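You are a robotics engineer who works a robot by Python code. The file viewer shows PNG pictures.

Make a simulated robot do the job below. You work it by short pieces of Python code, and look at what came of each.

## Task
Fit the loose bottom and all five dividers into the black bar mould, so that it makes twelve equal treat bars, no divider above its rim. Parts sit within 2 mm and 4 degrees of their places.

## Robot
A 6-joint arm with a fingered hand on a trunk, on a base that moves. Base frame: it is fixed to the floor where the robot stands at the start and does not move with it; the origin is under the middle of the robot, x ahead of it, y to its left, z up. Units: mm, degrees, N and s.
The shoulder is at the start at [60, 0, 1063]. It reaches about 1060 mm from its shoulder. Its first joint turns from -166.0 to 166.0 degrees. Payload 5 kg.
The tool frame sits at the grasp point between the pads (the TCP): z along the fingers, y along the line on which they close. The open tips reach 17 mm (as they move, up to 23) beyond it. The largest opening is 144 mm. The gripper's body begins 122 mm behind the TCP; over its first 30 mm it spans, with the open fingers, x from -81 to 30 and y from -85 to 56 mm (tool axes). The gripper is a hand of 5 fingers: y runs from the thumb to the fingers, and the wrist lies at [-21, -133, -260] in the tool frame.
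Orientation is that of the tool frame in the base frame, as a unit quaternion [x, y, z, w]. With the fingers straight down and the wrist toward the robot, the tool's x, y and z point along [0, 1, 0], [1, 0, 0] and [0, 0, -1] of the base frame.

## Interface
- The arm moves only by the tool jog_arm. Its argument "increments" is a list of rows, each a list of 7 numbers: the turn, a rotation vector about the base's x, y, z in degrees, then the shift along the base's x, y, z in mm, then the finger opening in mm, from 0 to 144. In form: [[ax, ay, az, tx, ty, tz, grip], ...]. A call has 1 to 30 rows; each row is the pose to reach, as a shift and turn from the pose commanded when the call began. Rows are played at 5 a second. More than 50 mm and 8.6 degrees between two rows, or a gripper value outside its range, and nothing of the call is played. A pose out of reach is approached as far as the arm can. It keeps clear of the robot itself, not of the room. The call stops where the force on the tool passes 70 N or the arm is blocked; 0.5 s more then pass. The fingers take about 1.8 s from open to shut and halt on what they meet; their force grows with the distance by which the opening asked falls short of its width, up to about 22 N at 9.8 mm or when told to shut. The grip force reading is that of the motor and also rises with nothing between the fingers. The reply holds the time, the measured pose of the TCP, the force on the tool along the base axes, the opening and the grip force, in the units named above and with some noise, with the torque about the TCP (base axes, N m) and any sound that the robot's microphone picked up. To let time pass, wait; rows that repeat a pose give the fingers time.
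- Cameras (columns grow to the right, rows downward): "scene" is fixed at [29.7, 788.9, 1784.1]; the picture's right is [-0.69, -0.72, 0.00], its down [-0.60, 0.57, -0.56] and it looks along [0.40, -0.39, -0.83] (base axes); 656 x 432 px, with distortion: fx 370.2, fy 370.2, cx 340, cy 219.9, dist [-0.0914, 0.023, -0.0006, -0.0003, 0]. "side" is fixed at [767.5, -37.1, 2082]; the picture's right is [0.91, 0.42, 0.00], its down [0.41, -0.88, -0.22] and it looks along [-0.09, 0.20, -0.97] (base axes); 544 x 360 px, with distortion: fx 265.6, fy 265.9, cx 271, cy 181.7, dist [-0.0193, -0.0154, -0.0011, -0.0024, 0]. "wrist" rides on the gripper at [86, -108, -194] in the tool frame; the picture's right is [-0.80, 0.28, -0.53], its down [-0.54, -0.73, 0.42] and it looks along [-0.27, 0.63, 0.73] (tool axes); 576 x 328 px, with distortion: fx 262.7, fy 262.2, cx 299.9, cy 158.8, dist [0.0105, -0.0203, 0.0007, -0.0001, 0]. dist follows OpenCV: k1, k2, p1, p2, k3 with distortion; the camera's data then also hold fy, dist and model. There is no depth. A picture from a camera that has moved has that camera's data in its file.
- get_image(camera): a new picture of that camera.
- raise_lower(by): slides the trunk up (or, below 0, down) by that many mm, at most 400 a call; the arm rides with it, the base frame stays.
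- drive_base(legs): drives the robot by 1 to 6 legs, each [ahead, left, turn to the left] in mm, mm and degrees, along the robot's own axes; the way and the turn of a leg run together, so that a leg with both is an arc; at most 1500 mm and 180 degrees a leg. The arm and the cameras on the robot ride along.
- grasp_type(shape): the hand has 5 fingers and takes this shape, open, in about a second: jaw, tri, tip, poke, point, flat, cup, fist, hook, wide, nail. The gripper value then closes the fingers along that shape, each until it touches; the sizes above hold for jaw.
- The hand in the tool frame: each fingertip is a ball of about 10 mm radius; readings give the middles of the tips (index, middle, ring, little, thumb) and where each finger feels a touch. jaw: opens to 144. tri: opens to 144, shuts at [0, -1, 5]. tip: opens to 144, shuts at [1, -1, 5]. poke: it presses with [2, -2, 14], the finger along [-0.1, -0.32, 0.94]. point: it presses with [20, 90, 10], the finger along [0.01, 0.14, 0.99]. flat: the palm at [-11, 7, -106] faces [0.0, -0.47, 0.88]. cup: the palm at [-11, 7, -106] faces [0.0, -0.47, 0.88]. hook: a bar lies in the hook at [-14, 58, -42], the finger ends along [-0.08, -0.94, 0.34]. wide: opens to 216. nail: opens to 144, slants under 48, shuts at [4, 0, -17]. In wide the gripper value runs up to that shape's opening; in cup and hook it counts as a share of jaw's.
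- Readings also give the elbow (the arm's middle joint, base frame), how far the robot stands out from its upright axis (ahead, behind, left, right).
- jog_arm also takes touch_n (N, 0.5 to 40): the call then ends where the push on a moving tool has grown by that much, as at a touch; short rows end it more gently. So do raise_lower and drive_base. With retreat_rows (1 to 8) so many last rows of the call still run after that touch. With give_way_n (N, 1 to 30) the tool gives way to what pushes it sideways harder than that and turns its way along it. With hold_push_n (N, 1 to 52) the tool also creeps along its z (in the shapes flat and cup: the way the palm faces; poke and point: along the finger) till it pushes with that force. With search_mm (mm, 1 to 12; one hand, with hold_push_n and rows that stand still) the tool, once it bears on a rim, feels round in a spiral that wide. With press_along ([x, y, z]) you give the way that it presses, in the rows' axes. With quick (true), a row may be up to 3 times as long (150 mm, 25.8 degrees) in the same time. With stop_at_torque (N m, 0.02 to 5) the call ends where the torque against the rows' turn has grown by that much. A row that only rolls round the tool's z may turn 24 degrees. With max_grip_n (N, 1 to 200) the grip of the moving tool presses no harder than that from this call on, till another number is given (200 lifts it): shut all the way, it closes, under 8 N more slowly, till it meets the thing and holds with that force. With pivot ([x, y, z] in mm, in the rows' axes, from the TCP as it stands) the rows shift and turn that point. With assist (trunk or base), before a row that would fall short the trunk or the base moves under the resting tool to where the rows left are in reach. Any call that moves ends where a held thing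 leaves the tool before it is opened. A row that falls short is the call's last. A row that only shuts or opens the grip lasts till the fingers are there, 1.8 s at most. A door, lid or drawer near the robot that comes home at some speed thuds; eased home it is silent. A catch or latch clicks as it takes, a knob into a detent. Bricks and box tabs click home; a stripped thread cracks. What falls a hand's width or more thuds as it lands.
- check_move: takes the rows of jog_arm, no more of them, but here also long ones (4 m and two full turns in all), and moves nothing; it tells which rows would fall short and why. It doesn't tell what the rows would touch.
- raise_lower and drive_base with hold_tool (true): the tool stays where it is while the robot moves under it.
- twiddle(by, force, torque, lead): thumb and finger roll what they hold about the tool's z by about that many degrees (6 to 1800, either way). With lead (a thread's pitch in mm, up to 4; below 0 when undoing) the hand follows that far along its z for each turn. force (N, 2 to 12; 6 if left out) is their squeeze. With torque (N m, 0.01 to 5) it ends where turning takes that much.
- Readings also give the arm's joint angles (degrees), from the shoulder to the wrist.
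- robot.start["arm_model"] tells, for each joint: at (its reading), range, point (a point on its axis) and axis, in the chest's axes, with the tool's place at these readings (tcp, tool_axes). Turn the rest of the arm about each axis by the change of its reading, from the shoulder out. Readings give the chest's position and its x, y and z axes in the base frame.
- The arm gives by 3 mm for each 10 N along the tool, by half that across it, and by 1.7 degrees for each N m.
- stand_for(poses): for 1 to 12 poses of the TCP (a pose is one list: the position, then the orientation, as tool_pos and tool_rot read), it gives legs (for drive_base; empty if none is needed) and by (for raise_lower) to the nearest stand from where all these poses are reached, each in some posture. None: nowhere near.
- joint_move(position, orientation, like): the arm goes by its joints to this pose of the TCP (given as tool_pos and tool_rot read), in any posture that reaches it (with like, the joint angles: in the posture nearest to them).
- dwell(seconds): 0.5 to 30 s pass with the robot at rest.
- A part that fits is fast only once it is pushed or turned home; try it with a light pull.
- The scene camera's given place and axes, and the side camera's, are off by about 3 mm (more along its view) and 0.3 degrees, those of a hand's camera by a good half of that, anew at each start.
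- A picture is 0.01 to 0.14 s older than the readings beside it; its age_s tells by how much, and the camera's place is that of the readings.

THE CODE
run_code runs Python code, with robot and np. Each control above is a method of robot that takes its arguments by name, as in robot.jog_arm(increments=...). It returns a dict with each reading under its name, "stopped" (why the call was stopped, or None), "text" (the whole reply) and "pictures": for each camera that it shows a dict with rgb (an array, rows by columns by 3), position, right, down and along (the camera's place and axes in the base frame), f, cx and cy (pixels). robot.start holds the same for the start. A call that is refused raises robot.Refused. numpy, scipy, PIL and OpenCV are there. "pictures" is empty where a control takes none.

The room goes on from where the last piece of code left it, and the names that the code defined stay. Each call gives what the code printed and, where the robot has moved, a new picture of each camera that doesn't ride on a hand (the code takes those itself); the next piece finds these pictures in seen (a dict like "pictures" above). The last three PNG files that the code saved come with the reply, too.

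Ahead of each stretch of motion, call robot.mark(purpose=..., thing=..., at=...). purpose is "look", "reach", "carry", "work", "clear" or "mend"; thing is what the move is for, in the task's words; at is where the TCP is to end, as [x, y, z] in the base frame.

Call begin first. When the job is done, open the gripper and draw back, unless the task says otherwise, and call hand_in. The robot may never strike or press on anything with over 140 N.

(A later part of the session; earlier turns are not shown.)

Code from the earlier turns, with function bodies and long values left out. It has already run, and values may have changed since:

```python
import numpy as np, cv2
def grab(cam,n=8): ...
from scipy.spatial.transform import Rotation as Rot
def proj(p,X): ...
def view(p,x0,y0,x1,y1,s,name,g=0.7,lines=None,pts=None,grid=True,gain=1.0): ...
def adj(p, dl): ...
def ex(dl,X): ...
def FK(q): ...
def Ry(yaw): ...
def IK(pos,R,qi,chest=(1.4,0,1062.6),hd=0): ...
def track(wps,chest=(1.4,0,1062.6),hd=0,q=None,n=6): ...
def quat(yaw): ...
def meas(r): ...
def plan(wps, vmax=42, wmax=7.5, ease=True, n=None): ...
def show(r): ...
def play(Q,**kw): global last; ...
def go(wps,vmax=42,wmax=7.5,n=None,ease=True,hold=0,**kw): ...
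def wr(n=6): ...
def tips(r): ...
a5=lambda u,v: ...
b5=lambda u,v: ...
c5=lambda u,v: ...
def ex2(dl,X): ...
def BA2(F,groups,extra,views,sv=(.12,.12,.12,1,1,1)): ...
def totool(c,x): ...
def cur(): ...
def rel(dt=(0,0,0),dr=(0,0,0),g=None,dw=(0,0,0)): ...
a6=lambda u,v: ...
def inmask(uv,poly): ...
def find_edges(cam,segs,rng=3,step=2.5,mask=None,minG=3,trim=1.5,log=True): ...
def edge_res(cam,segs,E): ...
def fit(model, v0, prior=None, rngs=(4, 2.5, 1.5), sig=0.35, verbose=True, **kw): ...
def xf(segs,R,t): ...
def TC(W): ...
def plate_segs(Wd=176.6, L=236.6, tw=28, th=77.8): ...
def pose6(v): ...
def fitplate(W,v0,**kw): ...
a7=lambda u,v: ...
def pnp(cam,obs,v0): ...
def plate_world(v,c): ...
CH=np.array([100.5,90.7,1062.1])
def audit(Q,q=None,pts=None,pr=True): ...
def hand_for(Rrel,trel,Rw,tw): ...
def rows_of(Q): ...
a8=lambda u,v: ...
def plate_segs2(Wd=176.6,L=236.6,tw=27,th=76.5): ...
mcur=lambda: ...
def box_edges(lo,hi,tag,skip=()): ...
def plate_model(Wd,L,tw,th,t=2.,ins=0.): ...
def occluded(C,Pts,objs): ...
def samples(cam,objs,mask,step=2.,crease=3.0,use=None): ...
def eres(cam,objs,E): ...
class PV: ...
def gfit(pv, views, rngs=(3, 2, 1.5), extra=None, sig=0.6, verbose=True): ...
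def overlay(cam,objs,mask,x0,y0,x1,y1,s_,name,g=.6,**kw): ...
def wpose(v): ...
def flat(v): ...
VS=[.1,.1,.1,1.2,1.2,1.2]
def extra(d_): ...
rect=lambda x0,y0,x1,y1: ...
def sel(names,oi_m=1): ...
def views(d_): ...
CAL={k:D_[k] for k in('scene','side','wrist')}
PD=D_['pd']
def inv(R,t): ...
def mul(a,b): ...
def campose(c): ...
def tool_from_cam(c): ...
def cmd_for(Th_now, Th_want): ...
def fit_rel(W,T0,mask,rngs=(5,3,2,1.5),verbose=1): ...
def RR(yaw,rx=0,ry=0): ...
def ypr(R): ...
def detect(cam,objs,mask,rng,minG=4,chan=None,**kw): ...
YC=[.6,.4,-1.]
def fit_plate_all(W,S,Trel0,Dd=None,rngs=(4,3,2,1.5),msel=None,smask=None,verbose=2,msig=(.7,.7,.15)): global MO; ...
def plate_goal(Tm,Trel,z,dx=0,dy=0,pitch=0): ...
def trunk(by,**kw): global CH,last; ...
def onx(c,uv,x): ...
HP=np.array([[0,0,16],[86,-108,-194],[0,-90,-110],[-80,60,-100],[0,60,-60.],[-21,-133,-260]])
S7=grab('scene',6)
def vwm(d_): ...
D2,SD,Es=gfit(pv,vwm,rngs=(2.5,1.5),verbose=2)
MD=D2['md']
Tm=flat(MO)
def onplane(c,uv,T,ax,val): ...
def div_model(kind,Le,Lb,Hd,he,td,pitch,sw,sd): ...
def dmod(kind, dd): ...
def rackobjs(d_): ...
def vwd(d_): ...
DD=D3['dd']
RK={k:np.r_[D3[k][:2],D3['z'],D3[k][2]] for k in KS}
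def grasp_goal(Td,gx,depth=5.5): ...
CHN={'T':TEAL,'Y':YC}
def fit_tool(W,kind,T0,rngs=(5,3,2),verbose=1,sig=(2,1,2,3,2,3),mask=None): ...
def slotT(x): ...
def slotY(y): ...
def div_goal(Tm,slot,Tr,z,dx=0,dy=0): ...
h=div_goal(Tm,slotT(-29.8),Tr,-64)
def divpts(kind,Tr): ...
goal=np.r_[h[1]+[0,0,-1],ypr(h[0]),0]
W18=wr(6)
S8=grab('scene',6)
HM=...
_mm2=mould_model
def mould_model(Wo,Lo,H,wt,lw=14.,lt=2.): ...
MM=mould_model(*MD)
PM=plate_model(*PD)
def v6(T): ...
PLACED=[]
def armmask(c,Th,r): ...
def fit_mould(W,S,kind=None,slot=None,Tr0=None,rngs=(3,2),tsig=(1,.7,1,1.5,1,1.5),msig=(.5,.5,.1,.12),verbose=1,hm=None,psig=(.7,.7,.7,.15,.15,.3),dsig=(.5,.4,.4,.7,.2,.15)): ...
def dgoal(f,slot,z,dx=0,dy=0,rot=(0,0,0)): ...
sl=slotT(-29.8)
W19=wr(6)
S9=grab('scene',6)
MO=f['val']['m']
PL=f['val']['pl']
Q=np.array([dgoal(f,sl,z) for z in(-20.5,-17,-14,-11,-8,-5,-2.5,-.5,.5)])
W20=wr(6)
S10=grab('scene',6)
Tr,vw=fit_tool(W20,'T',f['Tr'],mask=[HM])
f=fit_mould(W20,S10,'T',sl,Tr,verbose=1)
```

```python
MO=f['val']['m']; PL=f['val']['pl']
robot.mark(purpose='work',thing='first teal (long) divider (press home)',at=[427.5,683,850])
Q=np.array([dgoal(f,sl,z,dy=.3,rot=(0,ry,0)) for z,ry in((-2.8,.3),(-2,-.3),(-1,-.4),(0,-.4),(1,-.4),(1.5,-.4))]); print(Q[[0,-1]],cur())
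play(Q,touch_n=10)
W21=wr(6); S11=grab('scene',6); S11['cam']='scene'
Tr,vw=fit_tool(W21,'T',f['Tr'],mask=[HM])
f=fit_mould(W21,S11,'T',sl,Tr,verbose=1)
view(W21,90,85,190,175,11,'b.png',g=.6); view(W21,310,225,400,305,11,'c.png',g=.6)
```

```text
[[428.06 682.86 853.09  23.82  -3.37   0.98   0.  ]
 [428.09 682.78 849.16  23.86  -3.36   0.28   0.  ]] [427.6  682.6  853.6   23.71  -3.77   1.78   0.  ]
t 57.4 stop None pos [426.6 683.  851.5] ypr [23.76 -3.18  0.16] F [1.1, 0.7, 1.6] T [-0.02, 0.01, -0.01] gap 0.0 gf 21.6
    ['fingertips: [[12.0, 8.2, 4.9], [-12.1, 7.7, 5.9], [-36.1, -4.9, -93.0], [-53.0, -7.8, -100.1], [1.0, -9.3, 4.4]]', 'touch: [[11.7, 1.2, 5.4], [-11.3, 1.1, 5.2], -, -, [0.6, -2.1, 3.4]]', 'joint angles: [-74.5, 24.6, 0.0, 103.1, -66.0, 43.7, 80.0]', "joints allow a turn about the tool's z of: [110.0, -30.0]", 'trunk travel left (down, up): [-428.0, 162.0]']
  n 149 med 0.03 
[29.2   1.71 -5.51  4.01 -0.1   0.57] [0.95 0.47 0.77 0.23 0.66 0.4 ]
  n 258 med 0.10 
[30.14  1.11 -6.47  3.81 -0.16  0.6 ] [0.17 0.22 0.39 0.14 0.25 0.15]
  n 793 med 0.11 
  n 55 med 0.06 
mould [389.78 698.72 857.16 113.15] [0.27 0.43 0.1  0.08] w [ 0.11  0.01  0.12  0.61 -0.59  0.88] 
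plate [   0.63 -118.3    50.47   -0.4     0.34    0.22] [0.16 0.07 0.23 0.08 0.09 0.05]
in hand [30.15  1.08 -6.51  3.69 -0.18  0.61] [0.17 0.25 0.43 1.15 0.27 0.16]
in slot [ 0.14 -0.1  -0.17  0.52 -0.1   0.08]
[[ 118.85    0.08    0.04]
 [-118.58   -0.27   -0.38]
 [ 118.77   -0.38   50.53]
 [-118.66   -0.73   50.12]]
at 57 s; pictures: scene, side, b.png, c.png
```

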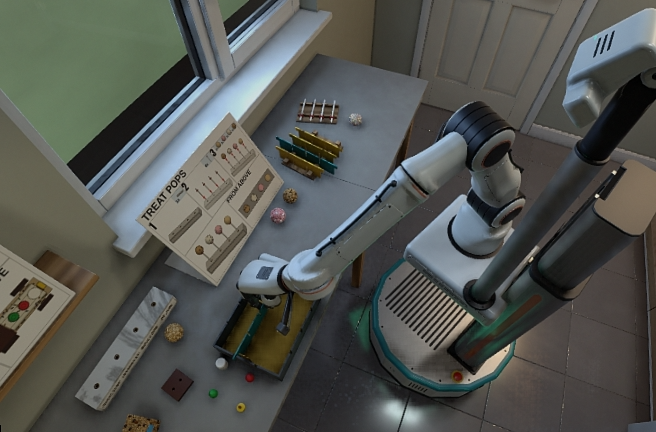

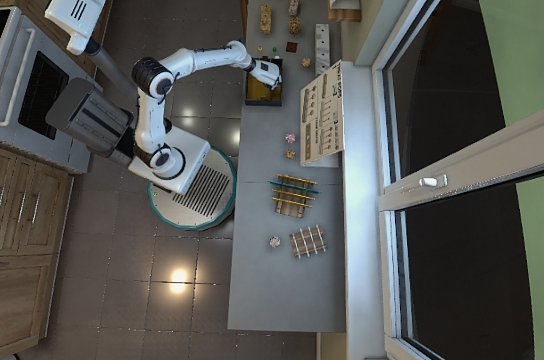

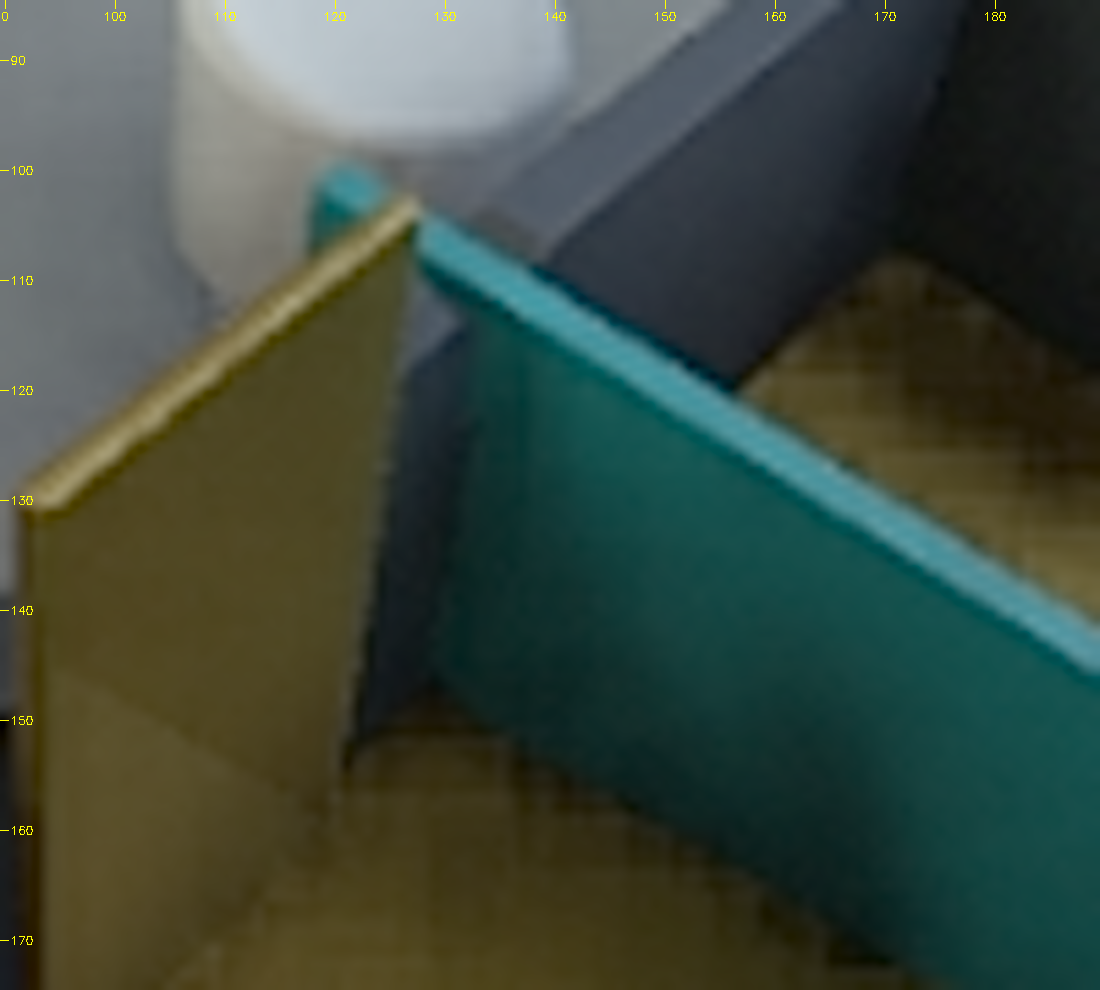

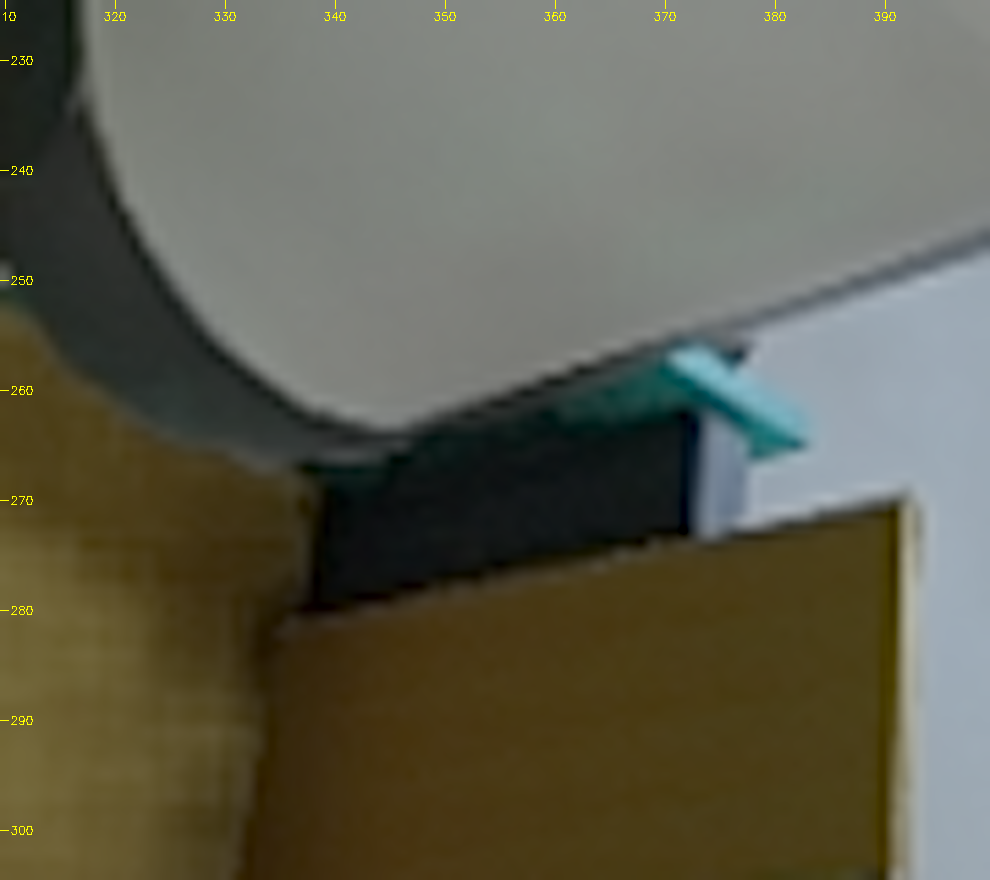

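```python
MO=f['val']['m']; PL=f['val']['pl']
play(np.array([rel(dw=(0,0,-1.2))]))
robot.mark(purpose='clear',thing='first teal (long) divider',at=[428,680,905])
play(np.array([rel(g=7),rel(dw=(0,0,1),g=14),rel(dw=(0,0,12),g=14),rel(dw=(0,0,32),g=14),rel(dw=(1,-3,55),g=14)]))
PLACED.append(['T',sl,np.zeros(6)])
W22=wr(6); S12=grab('scene',6); S12['cam']='scene'
HO=np.array([[576,328],[576,120],[400,78],[372,84],[360,96],[318,124],[304,136],[292,160],[284,168],[274,190],[278,204],[284,218],[271,228],[274,246],[282,256],[318,274],[340,279],[372,266],[420,243],[450,290],[480,328]],np.float32)
f=fit_mould(W22,S12,hm=HO,dsig=(1,1,2,2,.7,.3))
overlay(*f['V'][0][:3],0,60,400,328,3,'a.png')
```

```text
t 57.6 stop None pos [426.5 683.2 851.3] ypr [23.76 -3.18  0.16] F [1.2, -1.3, 4.8] T [-0.03, 0.01, -0.03] gap 0.0 gf 21.5
    ['fingertips: [[12.0, 8.2, 4.9], [-12.1, 7.7, 5.9], [-36.1, -4.9, -93.0], [-53.0, -7.8, -100.1], [1.0, -9.3, 4.4]]', 'touch: [[10.8, 0.8, 5.0], [-11.8, 0.5, 5.1], -, -, [-0.3, -1.7, 3.7]]', 'joint angles: [-74.6, 24.7, 0.0, 103.1, -66.1, 43.7, 80.1]', "joints allow a turn about the tool's z of: [110.0, -30.0]", 'trunk travel left (down, up): [-428.0, 162.0]']
t 60.1 stop None pos [426.9 679.5 903.1] ypr [23.76 -3.18  0.16] F [0.6, 1.0, -0.9] T [0.0, 0.04, 0.01] gap 13.9 gf 0.1
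    ['fingertips: [[12.1, 18.2, 6.1], [-12.1, 18.3, 6.5], [-34.6, -10.4, -78.5], [-50.9, -11.2, -87.1], [0.2, -18.6, 4.9]]', 'joint angles: [-74.4, 20.0, 0.0, 101.6, -61.4, 48.1, 71.1]', "joints allow a turn about the tool's z of: [100.0, -30.0]", 'trunk travel left (down, up): [-428.0, 162.0]']
  n 677 med 0.09 
  n 63 med 0.06 
mould [389.73 698.84 857.17 113.14] [0.26 0.43 0.1  0.07] w [0.04 0.04 0.05 0.16 0.1  2.13] 
plate [   0.58 -118.23   50.77   -0.43    0.35    0.24] [0.19 0.09 0.27 0.09 0.1  0.06]
placed 0 [-0.04  0.1   0.08  0.72 -0.04  0.06] [0.24 0.44 0.84 0.3  0.41 0.21]
at 60 s; pictures: scene, side, a.png
```

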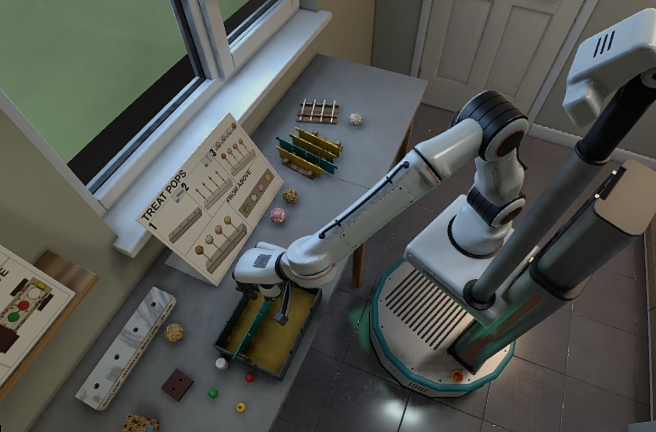

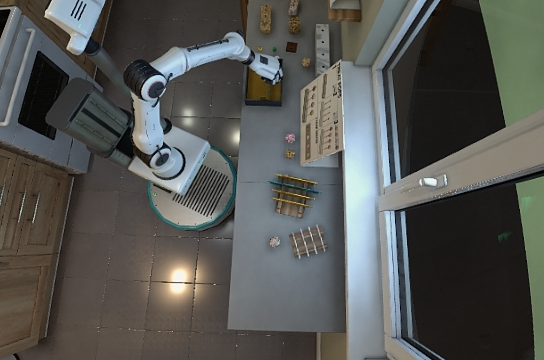

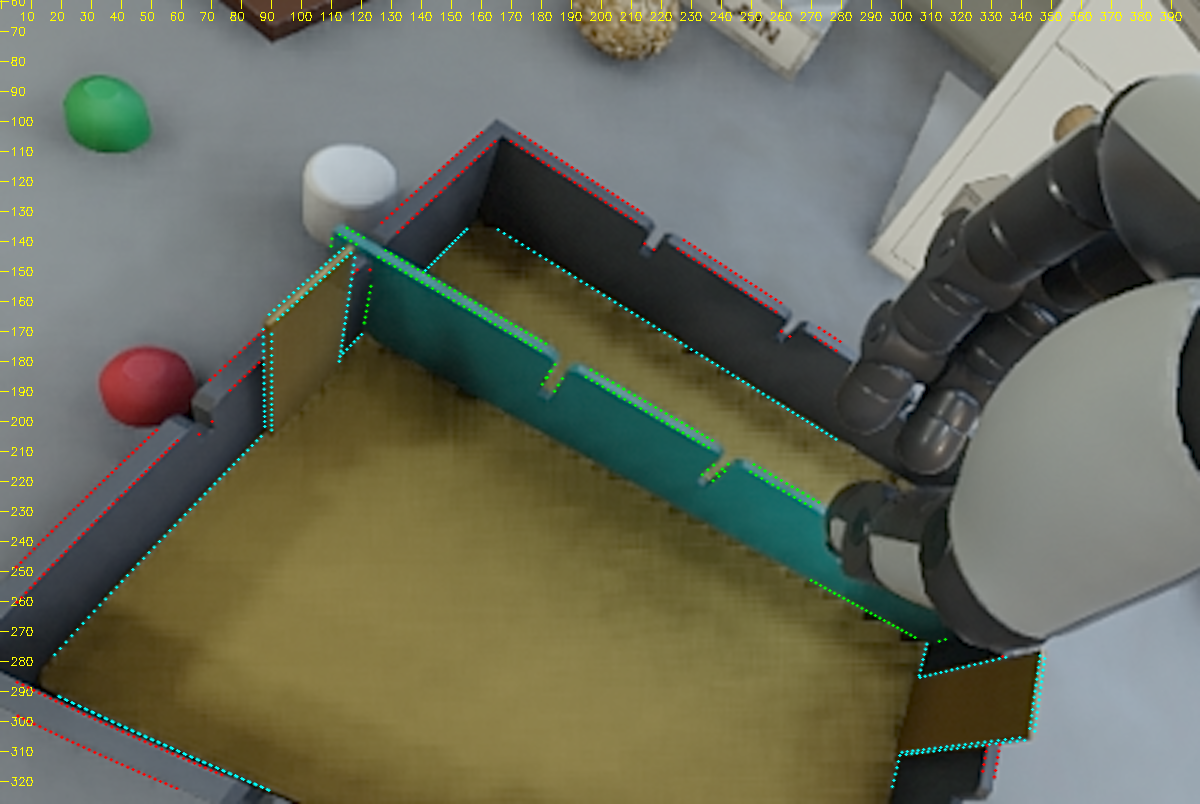

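```python
MO=f['val']['m']; PLACED[0][2]=f['val']['d0']*[1,.5,0,1,0,.5]
def hover(k,gx,flip=False,up=40):
    yaw=RK[k][3]+(180 if flip else 0); p=RK[k][:3]+Ry(yaw)@[gx,1.0,-up]; return np.r_[p-[.5,.5,1.2],yaw,0,0,14]
hv=hover('T1',-6.5)
wps=[[455,610,945,13,-1,0,14],[570,420,960,-28,0,0,14],[735,255,930,-73,0,0,14],hv]
Q=plan(wps); A=audit(Q,pts=HP,pr=False); print(len(Q),A[:,:2].max(0),A[:,2:4].min(0),A[:,5:].min(0),A[:,5:].max(0))
assert A[:,2].min()>55 and A[:,0].max()<1
robot.mark(purpose='reach',thing='second teal (long) divider',at=[float(hv[0]),float(hv[1]),854.])
play(Q)
W23=wr(6)
def fit_rack(W,ks,rngs=(4,3,2),verbose=1,mask=None):
    mu={'w':np.zeros(6),'z':np.zeros(1)}; sg={'w':VS,'z':.5}
    for k in ks: mu[k]=np.array([0,0,0,0.]); sg[k]=[1.0,1.0,.15,1.0]
    val=dict(mu); DM={k:dmod(k,DD) for k in'TY'}
    pose=lambda d_,k:(RR(RK[k][3]+d_[k][2],d_[k][3]),RK[k][:3]+np.r_[d_[k][:2],d_['z']])
    for ph,rg in((0,rngs),(1,(1.3,1.2))):
        pv=PV()
        for k in mu: pv.add(k,val[k],sg[k],mu[k])
        kw={'crease':.01,'chan':{i:CHN[k[0]] for i,k in enumerate(ks)},'use':lambda oi,nm,sil,uv:sil and nm[:4]!='slot'} if ph==0 else {'crease':2.2}
        vw=lambda d_:[(adj(W,CAL['wrist']+d_['w']),[(DM[k[0]],*pose(d_,k)) for k in ks],[HO if mask is None else mask],kw)]
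        val,sd,E=gfit(pv,vw,rg,verbose=verbose if ph else 0)
    for k in val: print(k,val[k],sd[k])
    V=vw(val); return tool_from_cam(V[0][0]),{k:pose(val,k) for k in ks},V
Th,Td,V=fit_rack(W23,['Y1','T1','Y2','Y3'],verbose=2)
overlay(*V[0][:3],40,60,420,328,3,'a.png',g=.7)
print(v6(mul(inv(*Th),Td['T1'])))
```

```text
17 [0.   6.34] [ 92.36 882.92] [-73.68   6.4    0.    81.77 -65.08  49.21  67.42] [-26.63  32.94   0.   110.1  -58.62  93.93  87.68]
t 64.6 stop None pos [757.2 242.9 900. ] ypr [-77.14   0.48  -0.18] F [0.0, -0.2, 0.4] T [0.0, -0.01, 0.0] gap 13.9 gf 0.0
    ['fingertips: [[12.1, 18.2, 6.1], [-12.2, 17.1, 5.8], [-34.6, -10.4, -78.5], [-50.9, -11.2, -87.1], [0.2, -18.6, 4.9]]', 'joint angles: [-26.7, 32.4, 0.0, 82.1, -64.3, 93.7, 87.4]', "joints allow a turn about the tool's z of: [60.0, -80.0]", 'trunk travel left (down, up): [-428.0, 162.0]']
  n 685 med 0.05 0bot-(47)0.00 0ebot+(6)-0.03 0ebot-(3)-0.03 0end+(3)-0.07 0end-(7)0.02 0slot-(3)-0.03 0top+(106)0.01 0top-(105)-0.02 1bot-(58)0.00 1ebot+(6)0.01 1ebot-(3)0.02 1end+(5)0.03 1slot+(4)-0.09 1slot-(6)0.22 1top+(64)-0.03 1top-(66)0.03 2bot-(29)0.01 2ebot+(5)0.05 2end+(6)-0.07 2slot+(3)0.05 2slot-(4)0.73 2top+(34)0.01 2top-(41)-0.00 3bot-(4)-0.21 3ebot+(4)0.03 3end+(6)-0.07 3slot+(3)0.07 3slot-(3)0.07 3top+(39)0.01
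w [ 0.09 -0.03 -0.09 -0.08 -1.81  0.36] [0.09 0.09 0.07 0.63 0.6  0.63]
z [-0.08] [0.47]
Y1 [-0.13  0.28 -0.07 -0.08] [0.5  0.47 0.07 0.16]
T1 [-0.13  0.32 -0.11 -0.46] [0.49 0.47 0.08 0.16]
Y2 [-0.28  0.12 -0.02 -0.52] [0.5  0.49 0.11 0.23]
Y3 [-0.34  0.17 -0.02 -0.71] [0.51 0.52 0.13 0.57]
[ 7.45  0.18 40.4  -0.88  0.27  0.26]
at 65 s; pictures: scene, side, a.png
```

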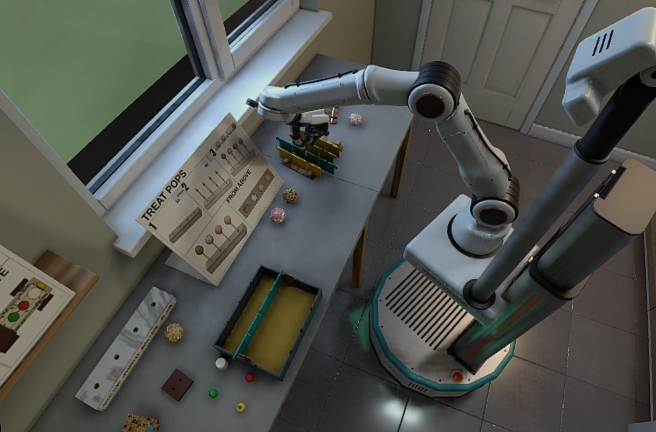

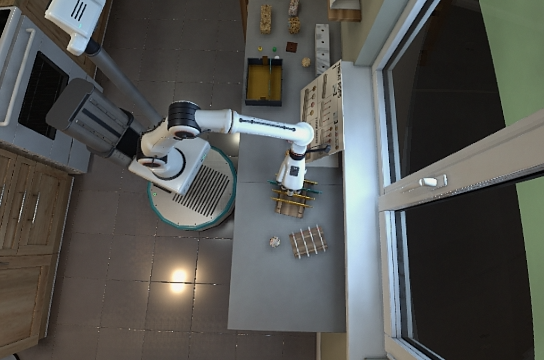

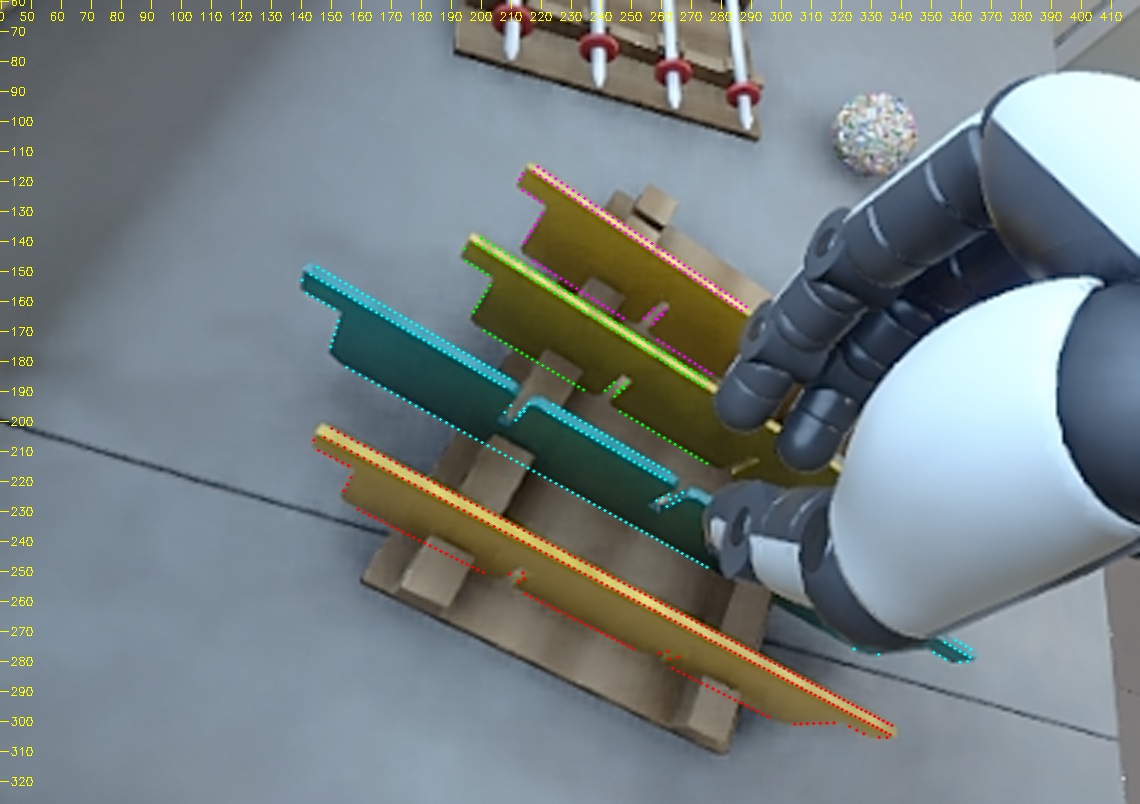

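```python
def upright(T): return Ry(ypr(T[0])[0]),T[1]
g1=cmd_for(Th,grasp_goal(upright(Td['T1']),-6.5)); g0=g1.copy(); g0[2]+=26; print(g1)
go([g0,g1],vmax=14)
assert last['stopped'] is None and np.linalg.norm(last['ft_force'])<3
W24=wr(4); Tr,vw=fit_tool(W24,'T',pose6([6.5,-1,-5.5,-.5,0,0]),rngs=(3,2),mask=[HO])
assert abs(Tr[1][1]+1)<2 and abs(Tr[1][0]-6.5)<2
play(np.array([rel(g=0)]))
robot.mark(purpose='carry',thing='second teal (long) divider',at=[365,681,852])
play(np.array([rel(dw=(0,0,z)) for z in(4,11,22,40,62,80)]))
W25=wr(5)
Tr,vw=fit_tool(W25,'T',mul(pose6([0,0,0,2.5,0,.7]),Tr),mask=[HM],verbose=2)
overlay(*vw[:3],100,90,420,300,4,'a.png',g=.7)
sl=slotT(29.8); Tm=flat(MO)
h=div_goal(Tm,sl,Tr,-62); goal=np.r_[h[1]+[0,0,-1],ypr(h[0]),0]; print(goal)
wps=[[680,262,962,-68,0,0,0],[510,440,972,-22,0,0,0],[385,630,958,17,-1,0,0],goal]
Q=plan(wps); A=audit(Q,pts=np.vstack([divpts('T',Tr),HP]))
```

```text
[759.11 240.65 852.99 -77.48  -0.42   0.27  14.  ]
t 66.3 stop None pos [758.3 241.8 859.7] ypr [-77.83  -0.82   0.14] F [-3.2, -1.0, 13.3] T [-0.51, 0.06, -0.12] gap 14.8 gf 0.0
    ['fingertips: [[12.1, 18.2, 6.1], [-11.9, 14.4, 3.9], [-34.6, -10.4, -78.5], [-50.9, -11.2, -87.1], [0.2, -18.6, 4.9]]', 'touch: [-, [-11.6, 35.6, 2.4], -, -, -]', 'joint angles: [-27.1, 35.6, 0.0, 83.5, -64.4, 90.1, 92.8]', "joints allow a turn about the tool's z of: [130.0, -80.0]", 'trunk travel left (down, up): [-428.0, 162.0]']
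Traceback (most recent call last):
  File "code53", line 5, in <module>
    assert last['stopped'] is None and np.linalg.norm(last['ft_force'])<3
           ^^^^^^^^^^^^^^^^^^^^^^^^^^^^^^^^^^^^^^^^^^^^^^^^^^^^^^^^^^^^^^
AssertionError
at 66 s; pictures: scene, side
```

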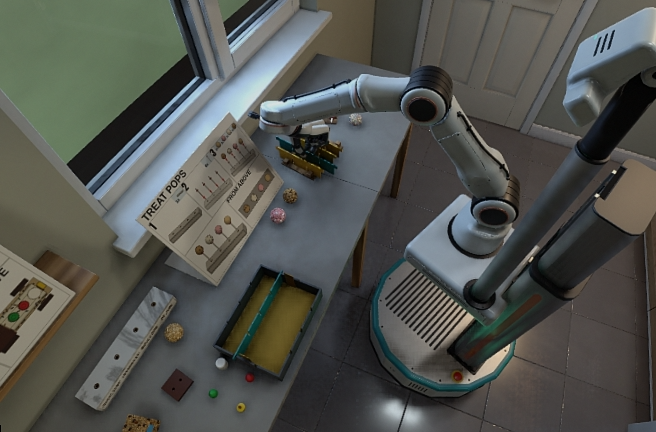

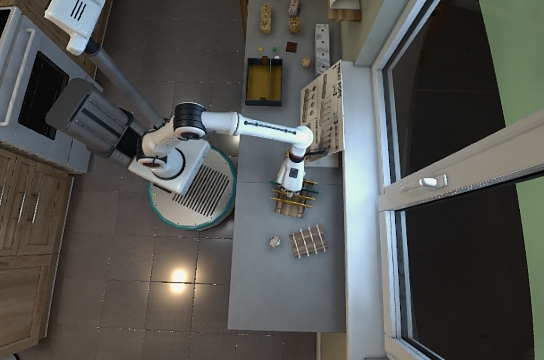

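```python
W24=wr(6)
Th,Td,V=fit_rack(W24,['Y1','T1','Y2','Y3'],verbose=1)
for k in Td: print(k,v6(mul(inv(*Th),Td[k])))
def caps_overlay(W,name,x0=265,y0=130,x1=360,y1=250,s_=9):
    ft=np.array(W['r']['fingertips']); L=[]
    for i in(0,1):
        for al in(30,45,60): L.append([ft[i],ft[i]+22*np.array([0,np.sin(np.radians(al)),-np.cos(np.radians(al))])])
    return view(TC(W),x0,y0,x1,y1,s_,name,g=.5,lines=L,pts=ft[:2])
caps_overlay(W24,'a.png'); caps_overlay(W23,'b.png')
view(S7,255,225,330,280,14,'c.png',g=.6)
```

```text
n 759 med 0.06 
w [ 0.04 -0.   -0.07  0.22 -0.04  0.27] [0.09 0.09 0.07 0.59 0.57 0.56]
z [0.01] [0.47]
Y1 [-0.01  0.68 -0.06 -0.36] [0.49 0.47 0.07 0.14]
T1 [-0.11  0.81 -0.07 -0.72] [0.48 0.47 0.08 0.15]
Y2 [ 0.51 -2.05 -0.05  2.75] [0.48 0.49 0.12 0.25]
Y3 [-0.28  0.78  0.02  0.07] [0.5  0.52 0.13 0.88]
Y1 [  6.54 -39.18  -0.05   0.62   0.11  -0.34]
T1 [ 6.67 -1.43  0.59  0.25  0.11 -0.37]
Y2 [ 7.21 39.18  1.28  3.72  0.1  -0.35]
Y3 [ 7.26 74.13  1.87  1.04  0.11 -0.41]
at 67 s; pictures: a.png, b.png, c.png
```

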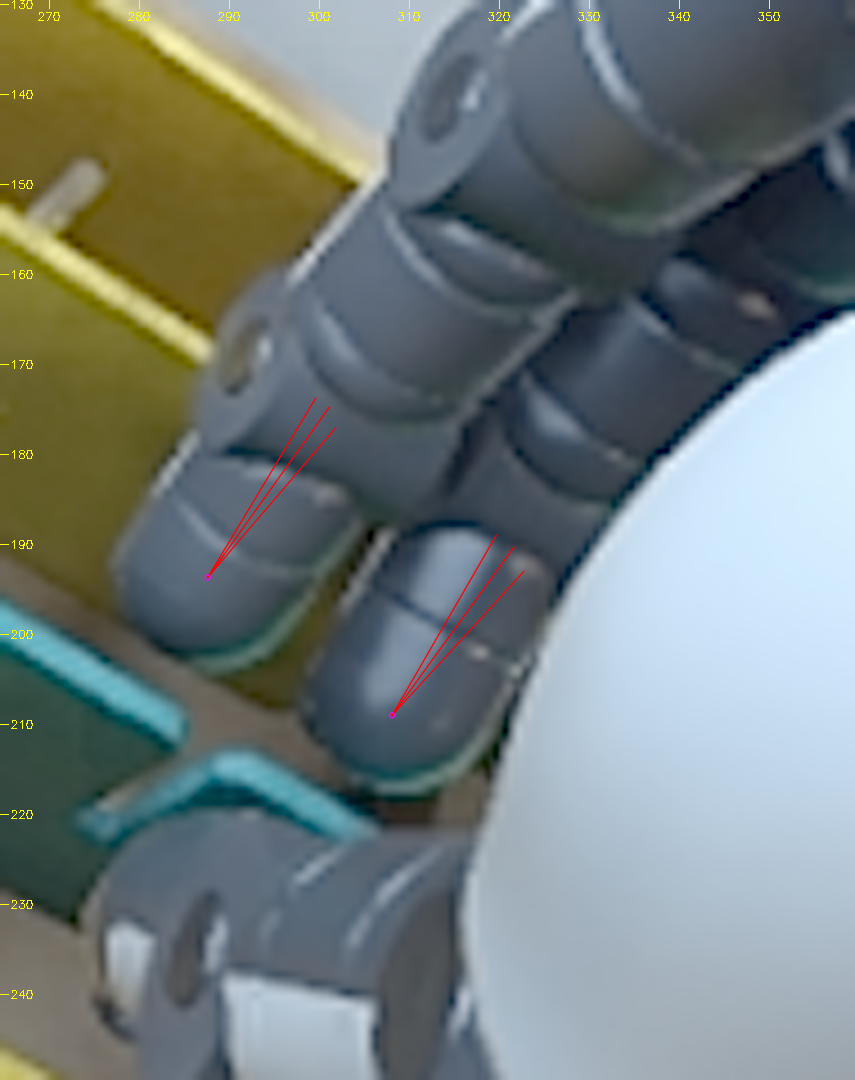

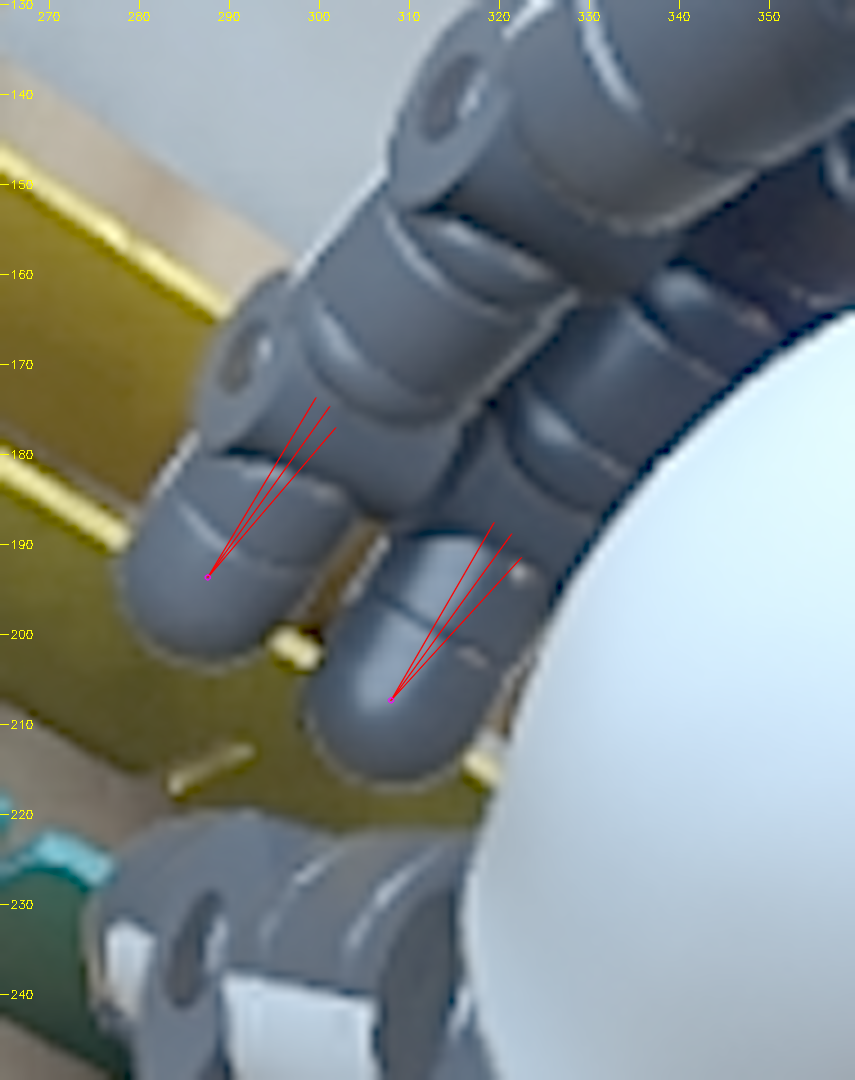

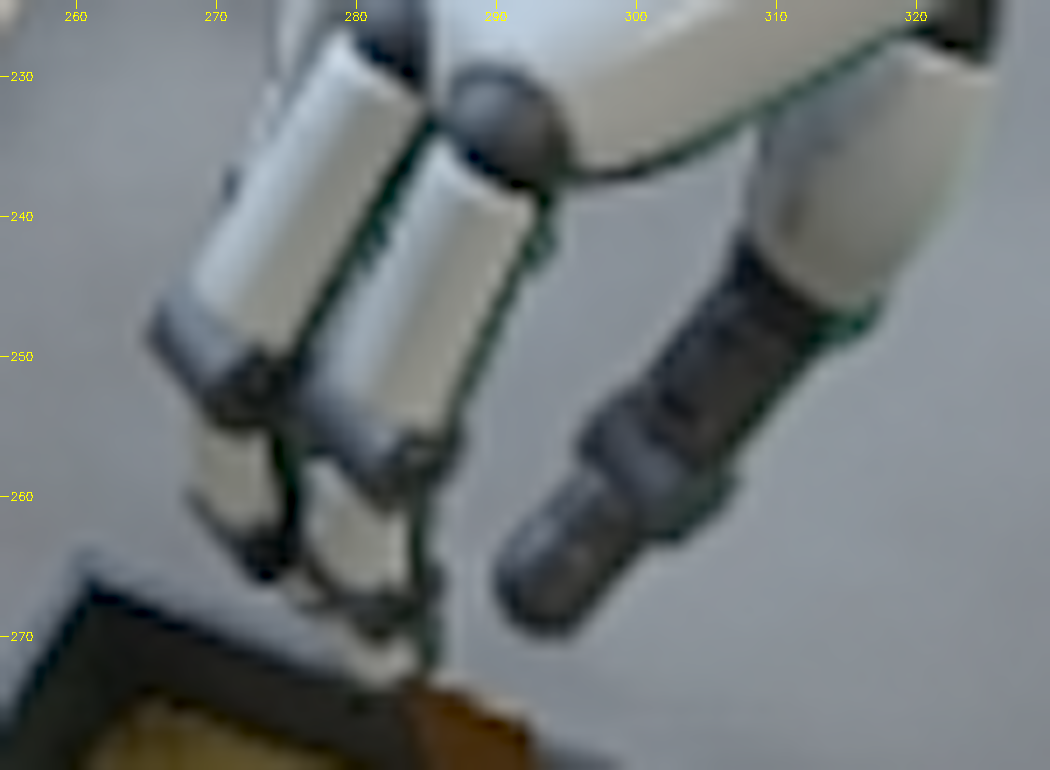

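```python
robot.mark(purpose='mend',thing='second teal (long) divider (finger met its neighbour)',at=[759,242,855])
Tu=upright(Td['T1']); RX=lambda a:Rot.from_euler('X',a,degrees=True).as_matrix()
# the arm is pushed back by the contact: take its unloaded pose from the last free measurement
Th_free=(RR(ypr(Tu[0])[0],0,0),Tu[1]+Tu[0]@[-6.5,1.0,5.5])
def gg(z,rx,y): 
    v=cmd_for(Th_free,mul(Tu,(RX(rx),np.array([-6.5,y,z])))); v[6]=6; return v
Q=np.array([gg(-2.5,-2,0),gg(-3,-6.5,-1.56)]); print(Q,cur())
play(Q)
W25=wr(4); Th,Td,V=fit_rack(W25,['Y1','T1','Y2','Y3'],verbose=1)
print(v6(mul(inv(*upright(Td['T1'])),Th)))
```

```text
[[758.89 241.62 860.99 -77.48  -2.42   0.28   6.  ]
 [758.55 243.14 861.49 -77.48  -6.92   0.29   6.  ]] [759.11 240.65 852.99 -77.48  -0.42   0.27  14.  ]
t 67.5 stop None pos [757.5 243.8 861.5] ypr [-77.23  -6.8   -0.07] F [1.9, -0.3, 0.4] T [0.01, 0.04, 0.02] gap 8.4 gf 9.4
    ['fingertips: [[11.8, 11.7, 5.5], [-13.3, 11.5, 3.2], [-34.4, -9.8, -86.4], [-50.9, -10.2, -94.9], [0.6, -7.9, 2.2]]', 'touch: [[12.1, 3.7, 3.7], [-13.0, 3.7, 3.6], -, -, [1.4, 0.4, 4.1]]', 'joint angles: [-29.6, 37.5, 0.0, 82.4, -70.9, 95.0, 93.9]', "joints allow a turn about the tool's z of: [70.0, -80.0]", 'trunk travel left (down, up): [-428.0, 162.0]']
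  n 679 med 0.06 
w [ 0.04 -0.04 -0.01 -0.22 -0.07  0.47] [0.09 0.09 0.06 0.59 0.57 0.54]
z [0.07] [0.46]
Y1 [ 0.01  0.46 -0.15 -0.48] [0.48 0.47 0.07 0.15]
T1 [ 0.58 -0.89  0.12  1.14] [0.48 0.47 0.08 0.16]
Y2 [-0.27  0.32 -0.05 -0.1 ] [0.49 0.49 0.12 0.78]
Y3 [-0.43  0.32 -0.   -0.  ] [0.5  0.53 0.14 0.9 ]
[-6.93 -3.01 -2.02 -6.77 -0.12  0.2 ]
at 68 s; pictures: scene, side
```

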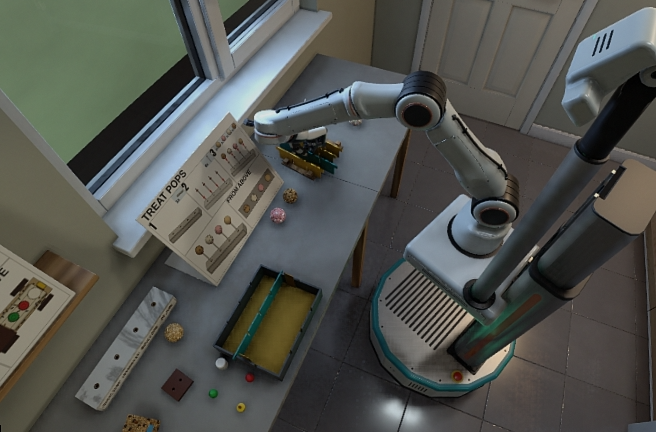

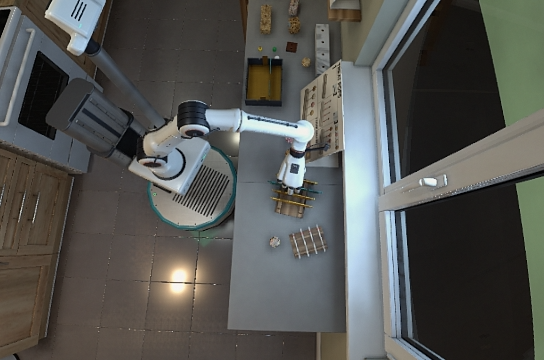

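```python
play(np.array([rel(g=9.5),rel(dw=(0,0,-2),g=9.5),rel(dw=(0,0,-4),g=9.5),rel(dw=(0,0,-6),g=9.5)]),touch_n=6)
W26=wr(4); Th,Td,V=fit_rack(W26,['Y1','T1','Y2','Y3'],verbose=1)
print(v6(mul(inv(*upright(Td['T1'])),Th)))
overlay(*V[0][:3],100,60,420,328,3,'a.png',g=.7)
```

```text
t 68.9 stop None pos [757.5 244.3 855.9] ypr [-77.23  -6.69  -0.06] F [0.0, 0.1, 1.3] T [-0.03, 0.01, 0.0] gap 9.6 gf 0.0
    ['fingertips: [[12.1, 13.5, 5.6], [-11.6, 13.4, 4.6], [-34.4, -9.0, -89.0], [-51.6, -9.4, -96.9], [1.3, -8.7, 1.8]]', 'touch: [[11.5, 4.3, 3.2], [-11.6, 3.7, 2.5], -, -, [1.0, 1.5, 4.3]]', 'joint angles: [-29.6, 37.9, 0.0, 82.6, -70.7, 94.3, 94.5]', "joints allow a turn about the tool's z of: [80.0, -80.0]", 'trunk travel left (down, up): [-428.0, 162.0]']
  n 658 med 0.06 
w [ 0.08 -0.01 -0.05  0.48 -1.1   0.02] [0.09 0.09 0.06 0.58 0.57 0.54]
z [-0.14] [0.46]
Y1 [-0.2   0.86 -0.06 -0.5 ] [0.48 0.47 0.07 0.14]
T1 [ 0.51 -0.63 -0.1   0.88] [0.48 0.47 0.08 0.16]
Y2 [-0.11 -0.42 -0.01  0.63] [0.49 0.49 0.13 0.78]
Y3 [-0.48  0.74  0.03  0.07] [0.5  0.53 0.14 0.91]
[-7.02 -3.08  3.2  -6.76 -0.16 -0.1 ]
at 69 s; pictures: scene, side, a.png
```

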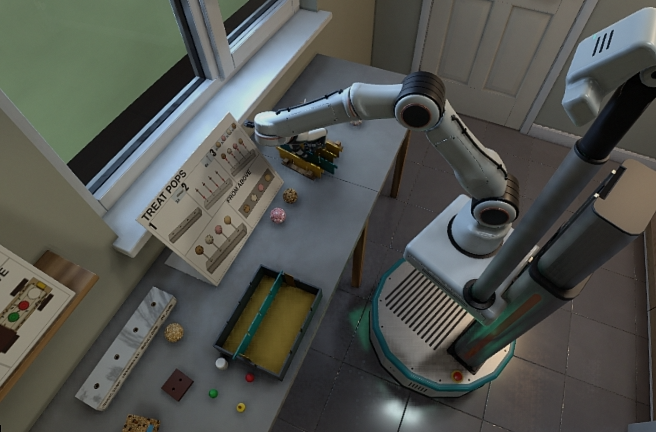

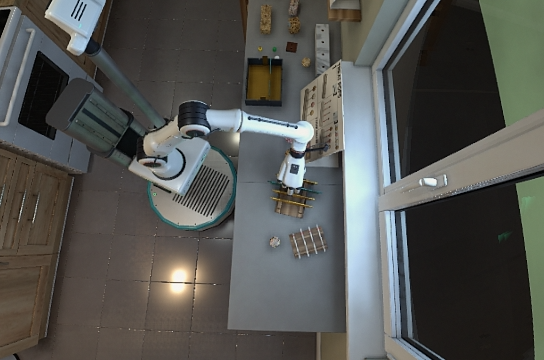

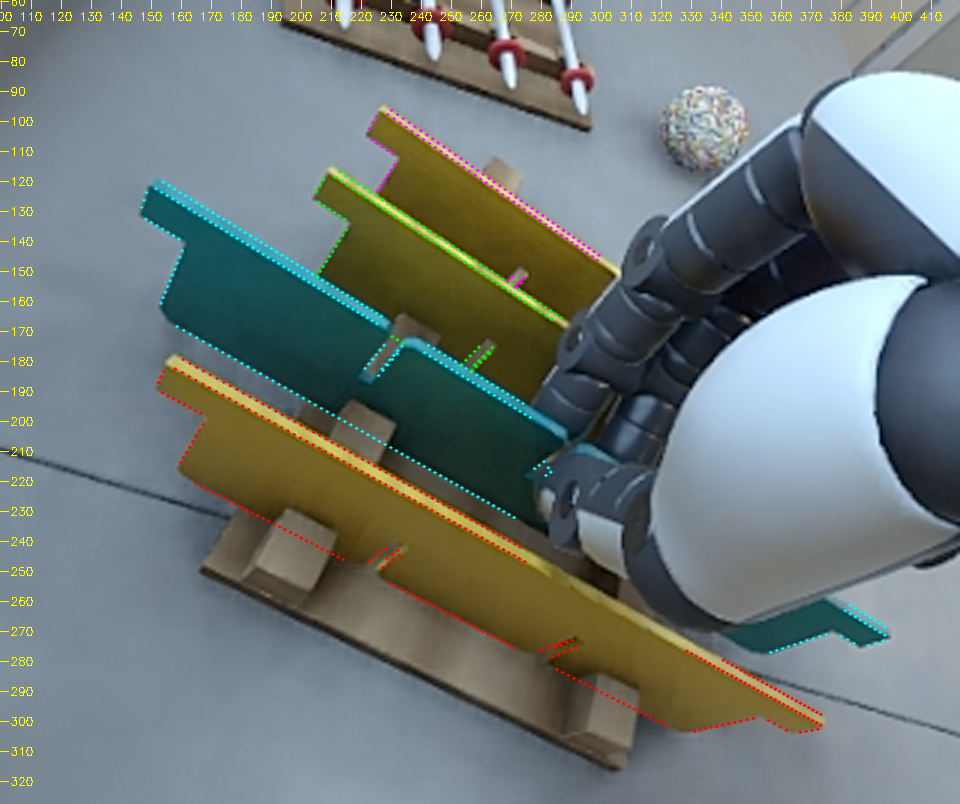

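```python
Tr0=mul(inv(*Th),Td['T1'])
robot.mark(purpose='reach',thing='second teal (long) divider',at=[758,244,854])
play(np.array([rel(dw=(0,0,-1.5),g=9.5),rel(dw=(0,0,-1.5),g=0)]))
robot.mark(purpose='carry',thing='second teal (long) divider',at=[365,681,852])
play(np.array([rel(dw=(0,0,z)) for z in(4,11,22,40,62,80)]))
W27=wr(5)
Tr,vw=fit_tool(W27,'T',pose6([7,0.8,-4.5,5,0,.6]),mask=[HM],verbose=2,rngs=(6,4,3,2))
overlay(*vw[:3],100,90,420,300,4,'a.png',g=.7)
sl=slotT(29.8); Tm=flat(MO)
h=div_goal(Tm,sl,Tr,-62); goal=np.r_[h[1]+[0,0,-1],ypr(h[0]),0]; print(goal)
wps=[[680,262,962,-68,-5,0,0],[510,440,972,-22,-3,0,0],[385,630,958,17,-3,0,0],goal]
Q=plan(wps); A=audit(Q,pts=np.vstack([divpts('T',Tr),HP]))
```

```text
t 70.0 stop None pos [757.7 244.2 853.4] ypr [-77.23  -6.69  -0.06] F [-0.7, 0.4, 0.5] T [0.0, 0.02, 0.0] gap 7.6 gf 21.8
    ['fingertips: [[11.5, 10.6, 4.4], [-12.4, 11.3, 4.3], [-36.3, -8.4, -89.2], [-53.0, -9.0, -97.2], [0.7, -8.4, 2.1]]', 'touch: [[11.1, 2.8, 3.2], [-11.9, 3.3, 3.4], -, -, [-0.1, -0.3, 3.5]]', 'joint angles: [-29.6, 37.9, 0.0, 82.8, -70.6, 94.1, 94.8]', "joints allow a turn about the tool's z of: [80.0, -80.0]", 'trunk travel left (down, up): [-428.0, 162.0]']
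t 71.7 stop None pos [757.5 244.  933.2] ypr [-77.45  -6.68  -0.16] F [-0.1, 0.5, -0.6] T [-0.02, 0.0, -0.03] gap 6.9 gf 22.1
    ['fingertips: [[11.5, 10.6, 4.4], [-11.8, 10.9, 4.0], [-34.7, -6.5, -91.6], [-52.0, -7.7, -100.3], [0.7, -8.4, 2.1]]', 'touch: [[11.1, 2.5, 2.9], [-11.6, 3.5, 2.7], -, -, [0.0, -0.3, 3.2]]', 'joint angles: [-29.6, 33.1, 0.0, 78.7, -73.6, 103.0, 84.9]', "joints allow a turn about the tool's z of: [50.0, -90.0]", 'trunk travel left (down, up): [-428.0, 162.0]']
  n 184 med 0.06 0bot-(73)0.03 0ebot+(7)-0.08 0ebot-(3)0.22 0eend+(3)0.08 0eend-(3)-0.23 0end+(10)0.02 0end-(10)0.01 0top+(75)-0.01
[ 6.73  2.78 -4.9   6.93  1.1   1.01] [0.48 0.43 0.67 0.24 0.39 0.26]
  n 282 med 0.07 0bot-(76)-0.03 0ebot+(7)0.10 0ebot-(3)-0.11 0eend+(3)0.11 0eend-(3)-0.18 0end+(10)0.03 0end-(10)0.03 0slot+(9)-0.02 0slot-(7)-0.58 0top+(71)-0.06 0top-(83)0.03
[ 7.12  3.02 -4.41  7.12  0.67  1.3 ] [0.16 0.2  0.34 0.14 0.16 0.1 ]
[363.07 679.57 913.52  24.49  -7.11  -0.75   0.  ]
[746. 245. 939. -76.  -7.   0.] [-30.  31.  82. -73. 102.  86.] e0 step 3 sign 111 zmin 891 umax 917
[720. 250. 950. -73.  -6.   0.] [-32.  26.  87. -72.  99.  86.] e0 step 6 sign 114 zmin 903 umax 897
[683. 261. 962. -69.  -5.   0.] [-34.  19.  95. -71.  96.  86.] e0 step 8 sign 81 zmin 914 umax 869
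[648. 279. 965. -62.  -4.   0.] [-38.  13. 102. -70.  93.  87.] e0 step 7 sign 57 zmin 918 umax 845
[619. 304. 968. -55.  -4.   0.] [-42.   9. 107. -69.  89.  86.] e0 step 5 sign 67 zmin 920 umax 826
[593. 332. 969. -48.  -4.   0.] [-47.   6. 110. -68.  87.  85.] e0 step 4 sign 82 zmin 922 umax 810
[569. 361. 971. -40.  -3.   0.] [-51.   4. 112. -68.  84.  84.] e0 step 4 sign 97 zmin 923 umax 794
[547. 391. 971. -33.  -3.   0.] [-55.   3. 113. -67.  82.  83.] e0 step 4 sign 112 zmin 924 umax 778
[524. 422. 972. -26.  -3.   0.] [-59.   2. 114. -67.  80.  82.] e0 step 4 sign 128 zmin 925 umax 760
[500. 453. 972. -19.  -3.   0.] [-63.   2. 114. -66.  77.  81.] e0 step 4 sign 147 zmin 925 umax 739
[476. 485. 971. -12.  -3.   0.] [-67.   2. 114. -66.  75.  79.] e0 step 4 sign 166 zmin 924 umax 718
[453. 518. 970.  -5.  -3.   0.] [-71.   3. 113. -65.  72.  78.] e0 step 3 sign 184 zmin 922 umax 696
[430. 552. 968.   2.  -3.   0.] [-74.   5. 112. -65.  69.  76.] e0 step 3 sign 203 zmin 920 umax 674
[409. 586. 964.   9.  -3.   0.] [-76.   7. 110. -64.  65.  74.] e0 step 3 sign 226 zmin 917 umax 667
[390. 620. 960.  15.  -3.   0.] [-79.   9. 108. -63.  62.  72.] e0 step 3 sign 252 zmin 912 umax 665
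[374. 653. 944.  21.  -4.  -0.] [-81.  13. 106. -64.  58.  73.] e0 step 4 sign 247 zmin 897 umax 663
[367. 671. 924.  23.  -6.  -1.] [-82.  16. 106. -68.  55.  78.] e0 step 5 sign 239 zmin 878 umax 661
[363. 680. 914.  24.  -7.  -1.] [-83.  17. 106. -70.  54.  80.] e0 step 2 sign 236 zmin 868 umax 660
at 72 s; pictures: scene, side, a.png
```

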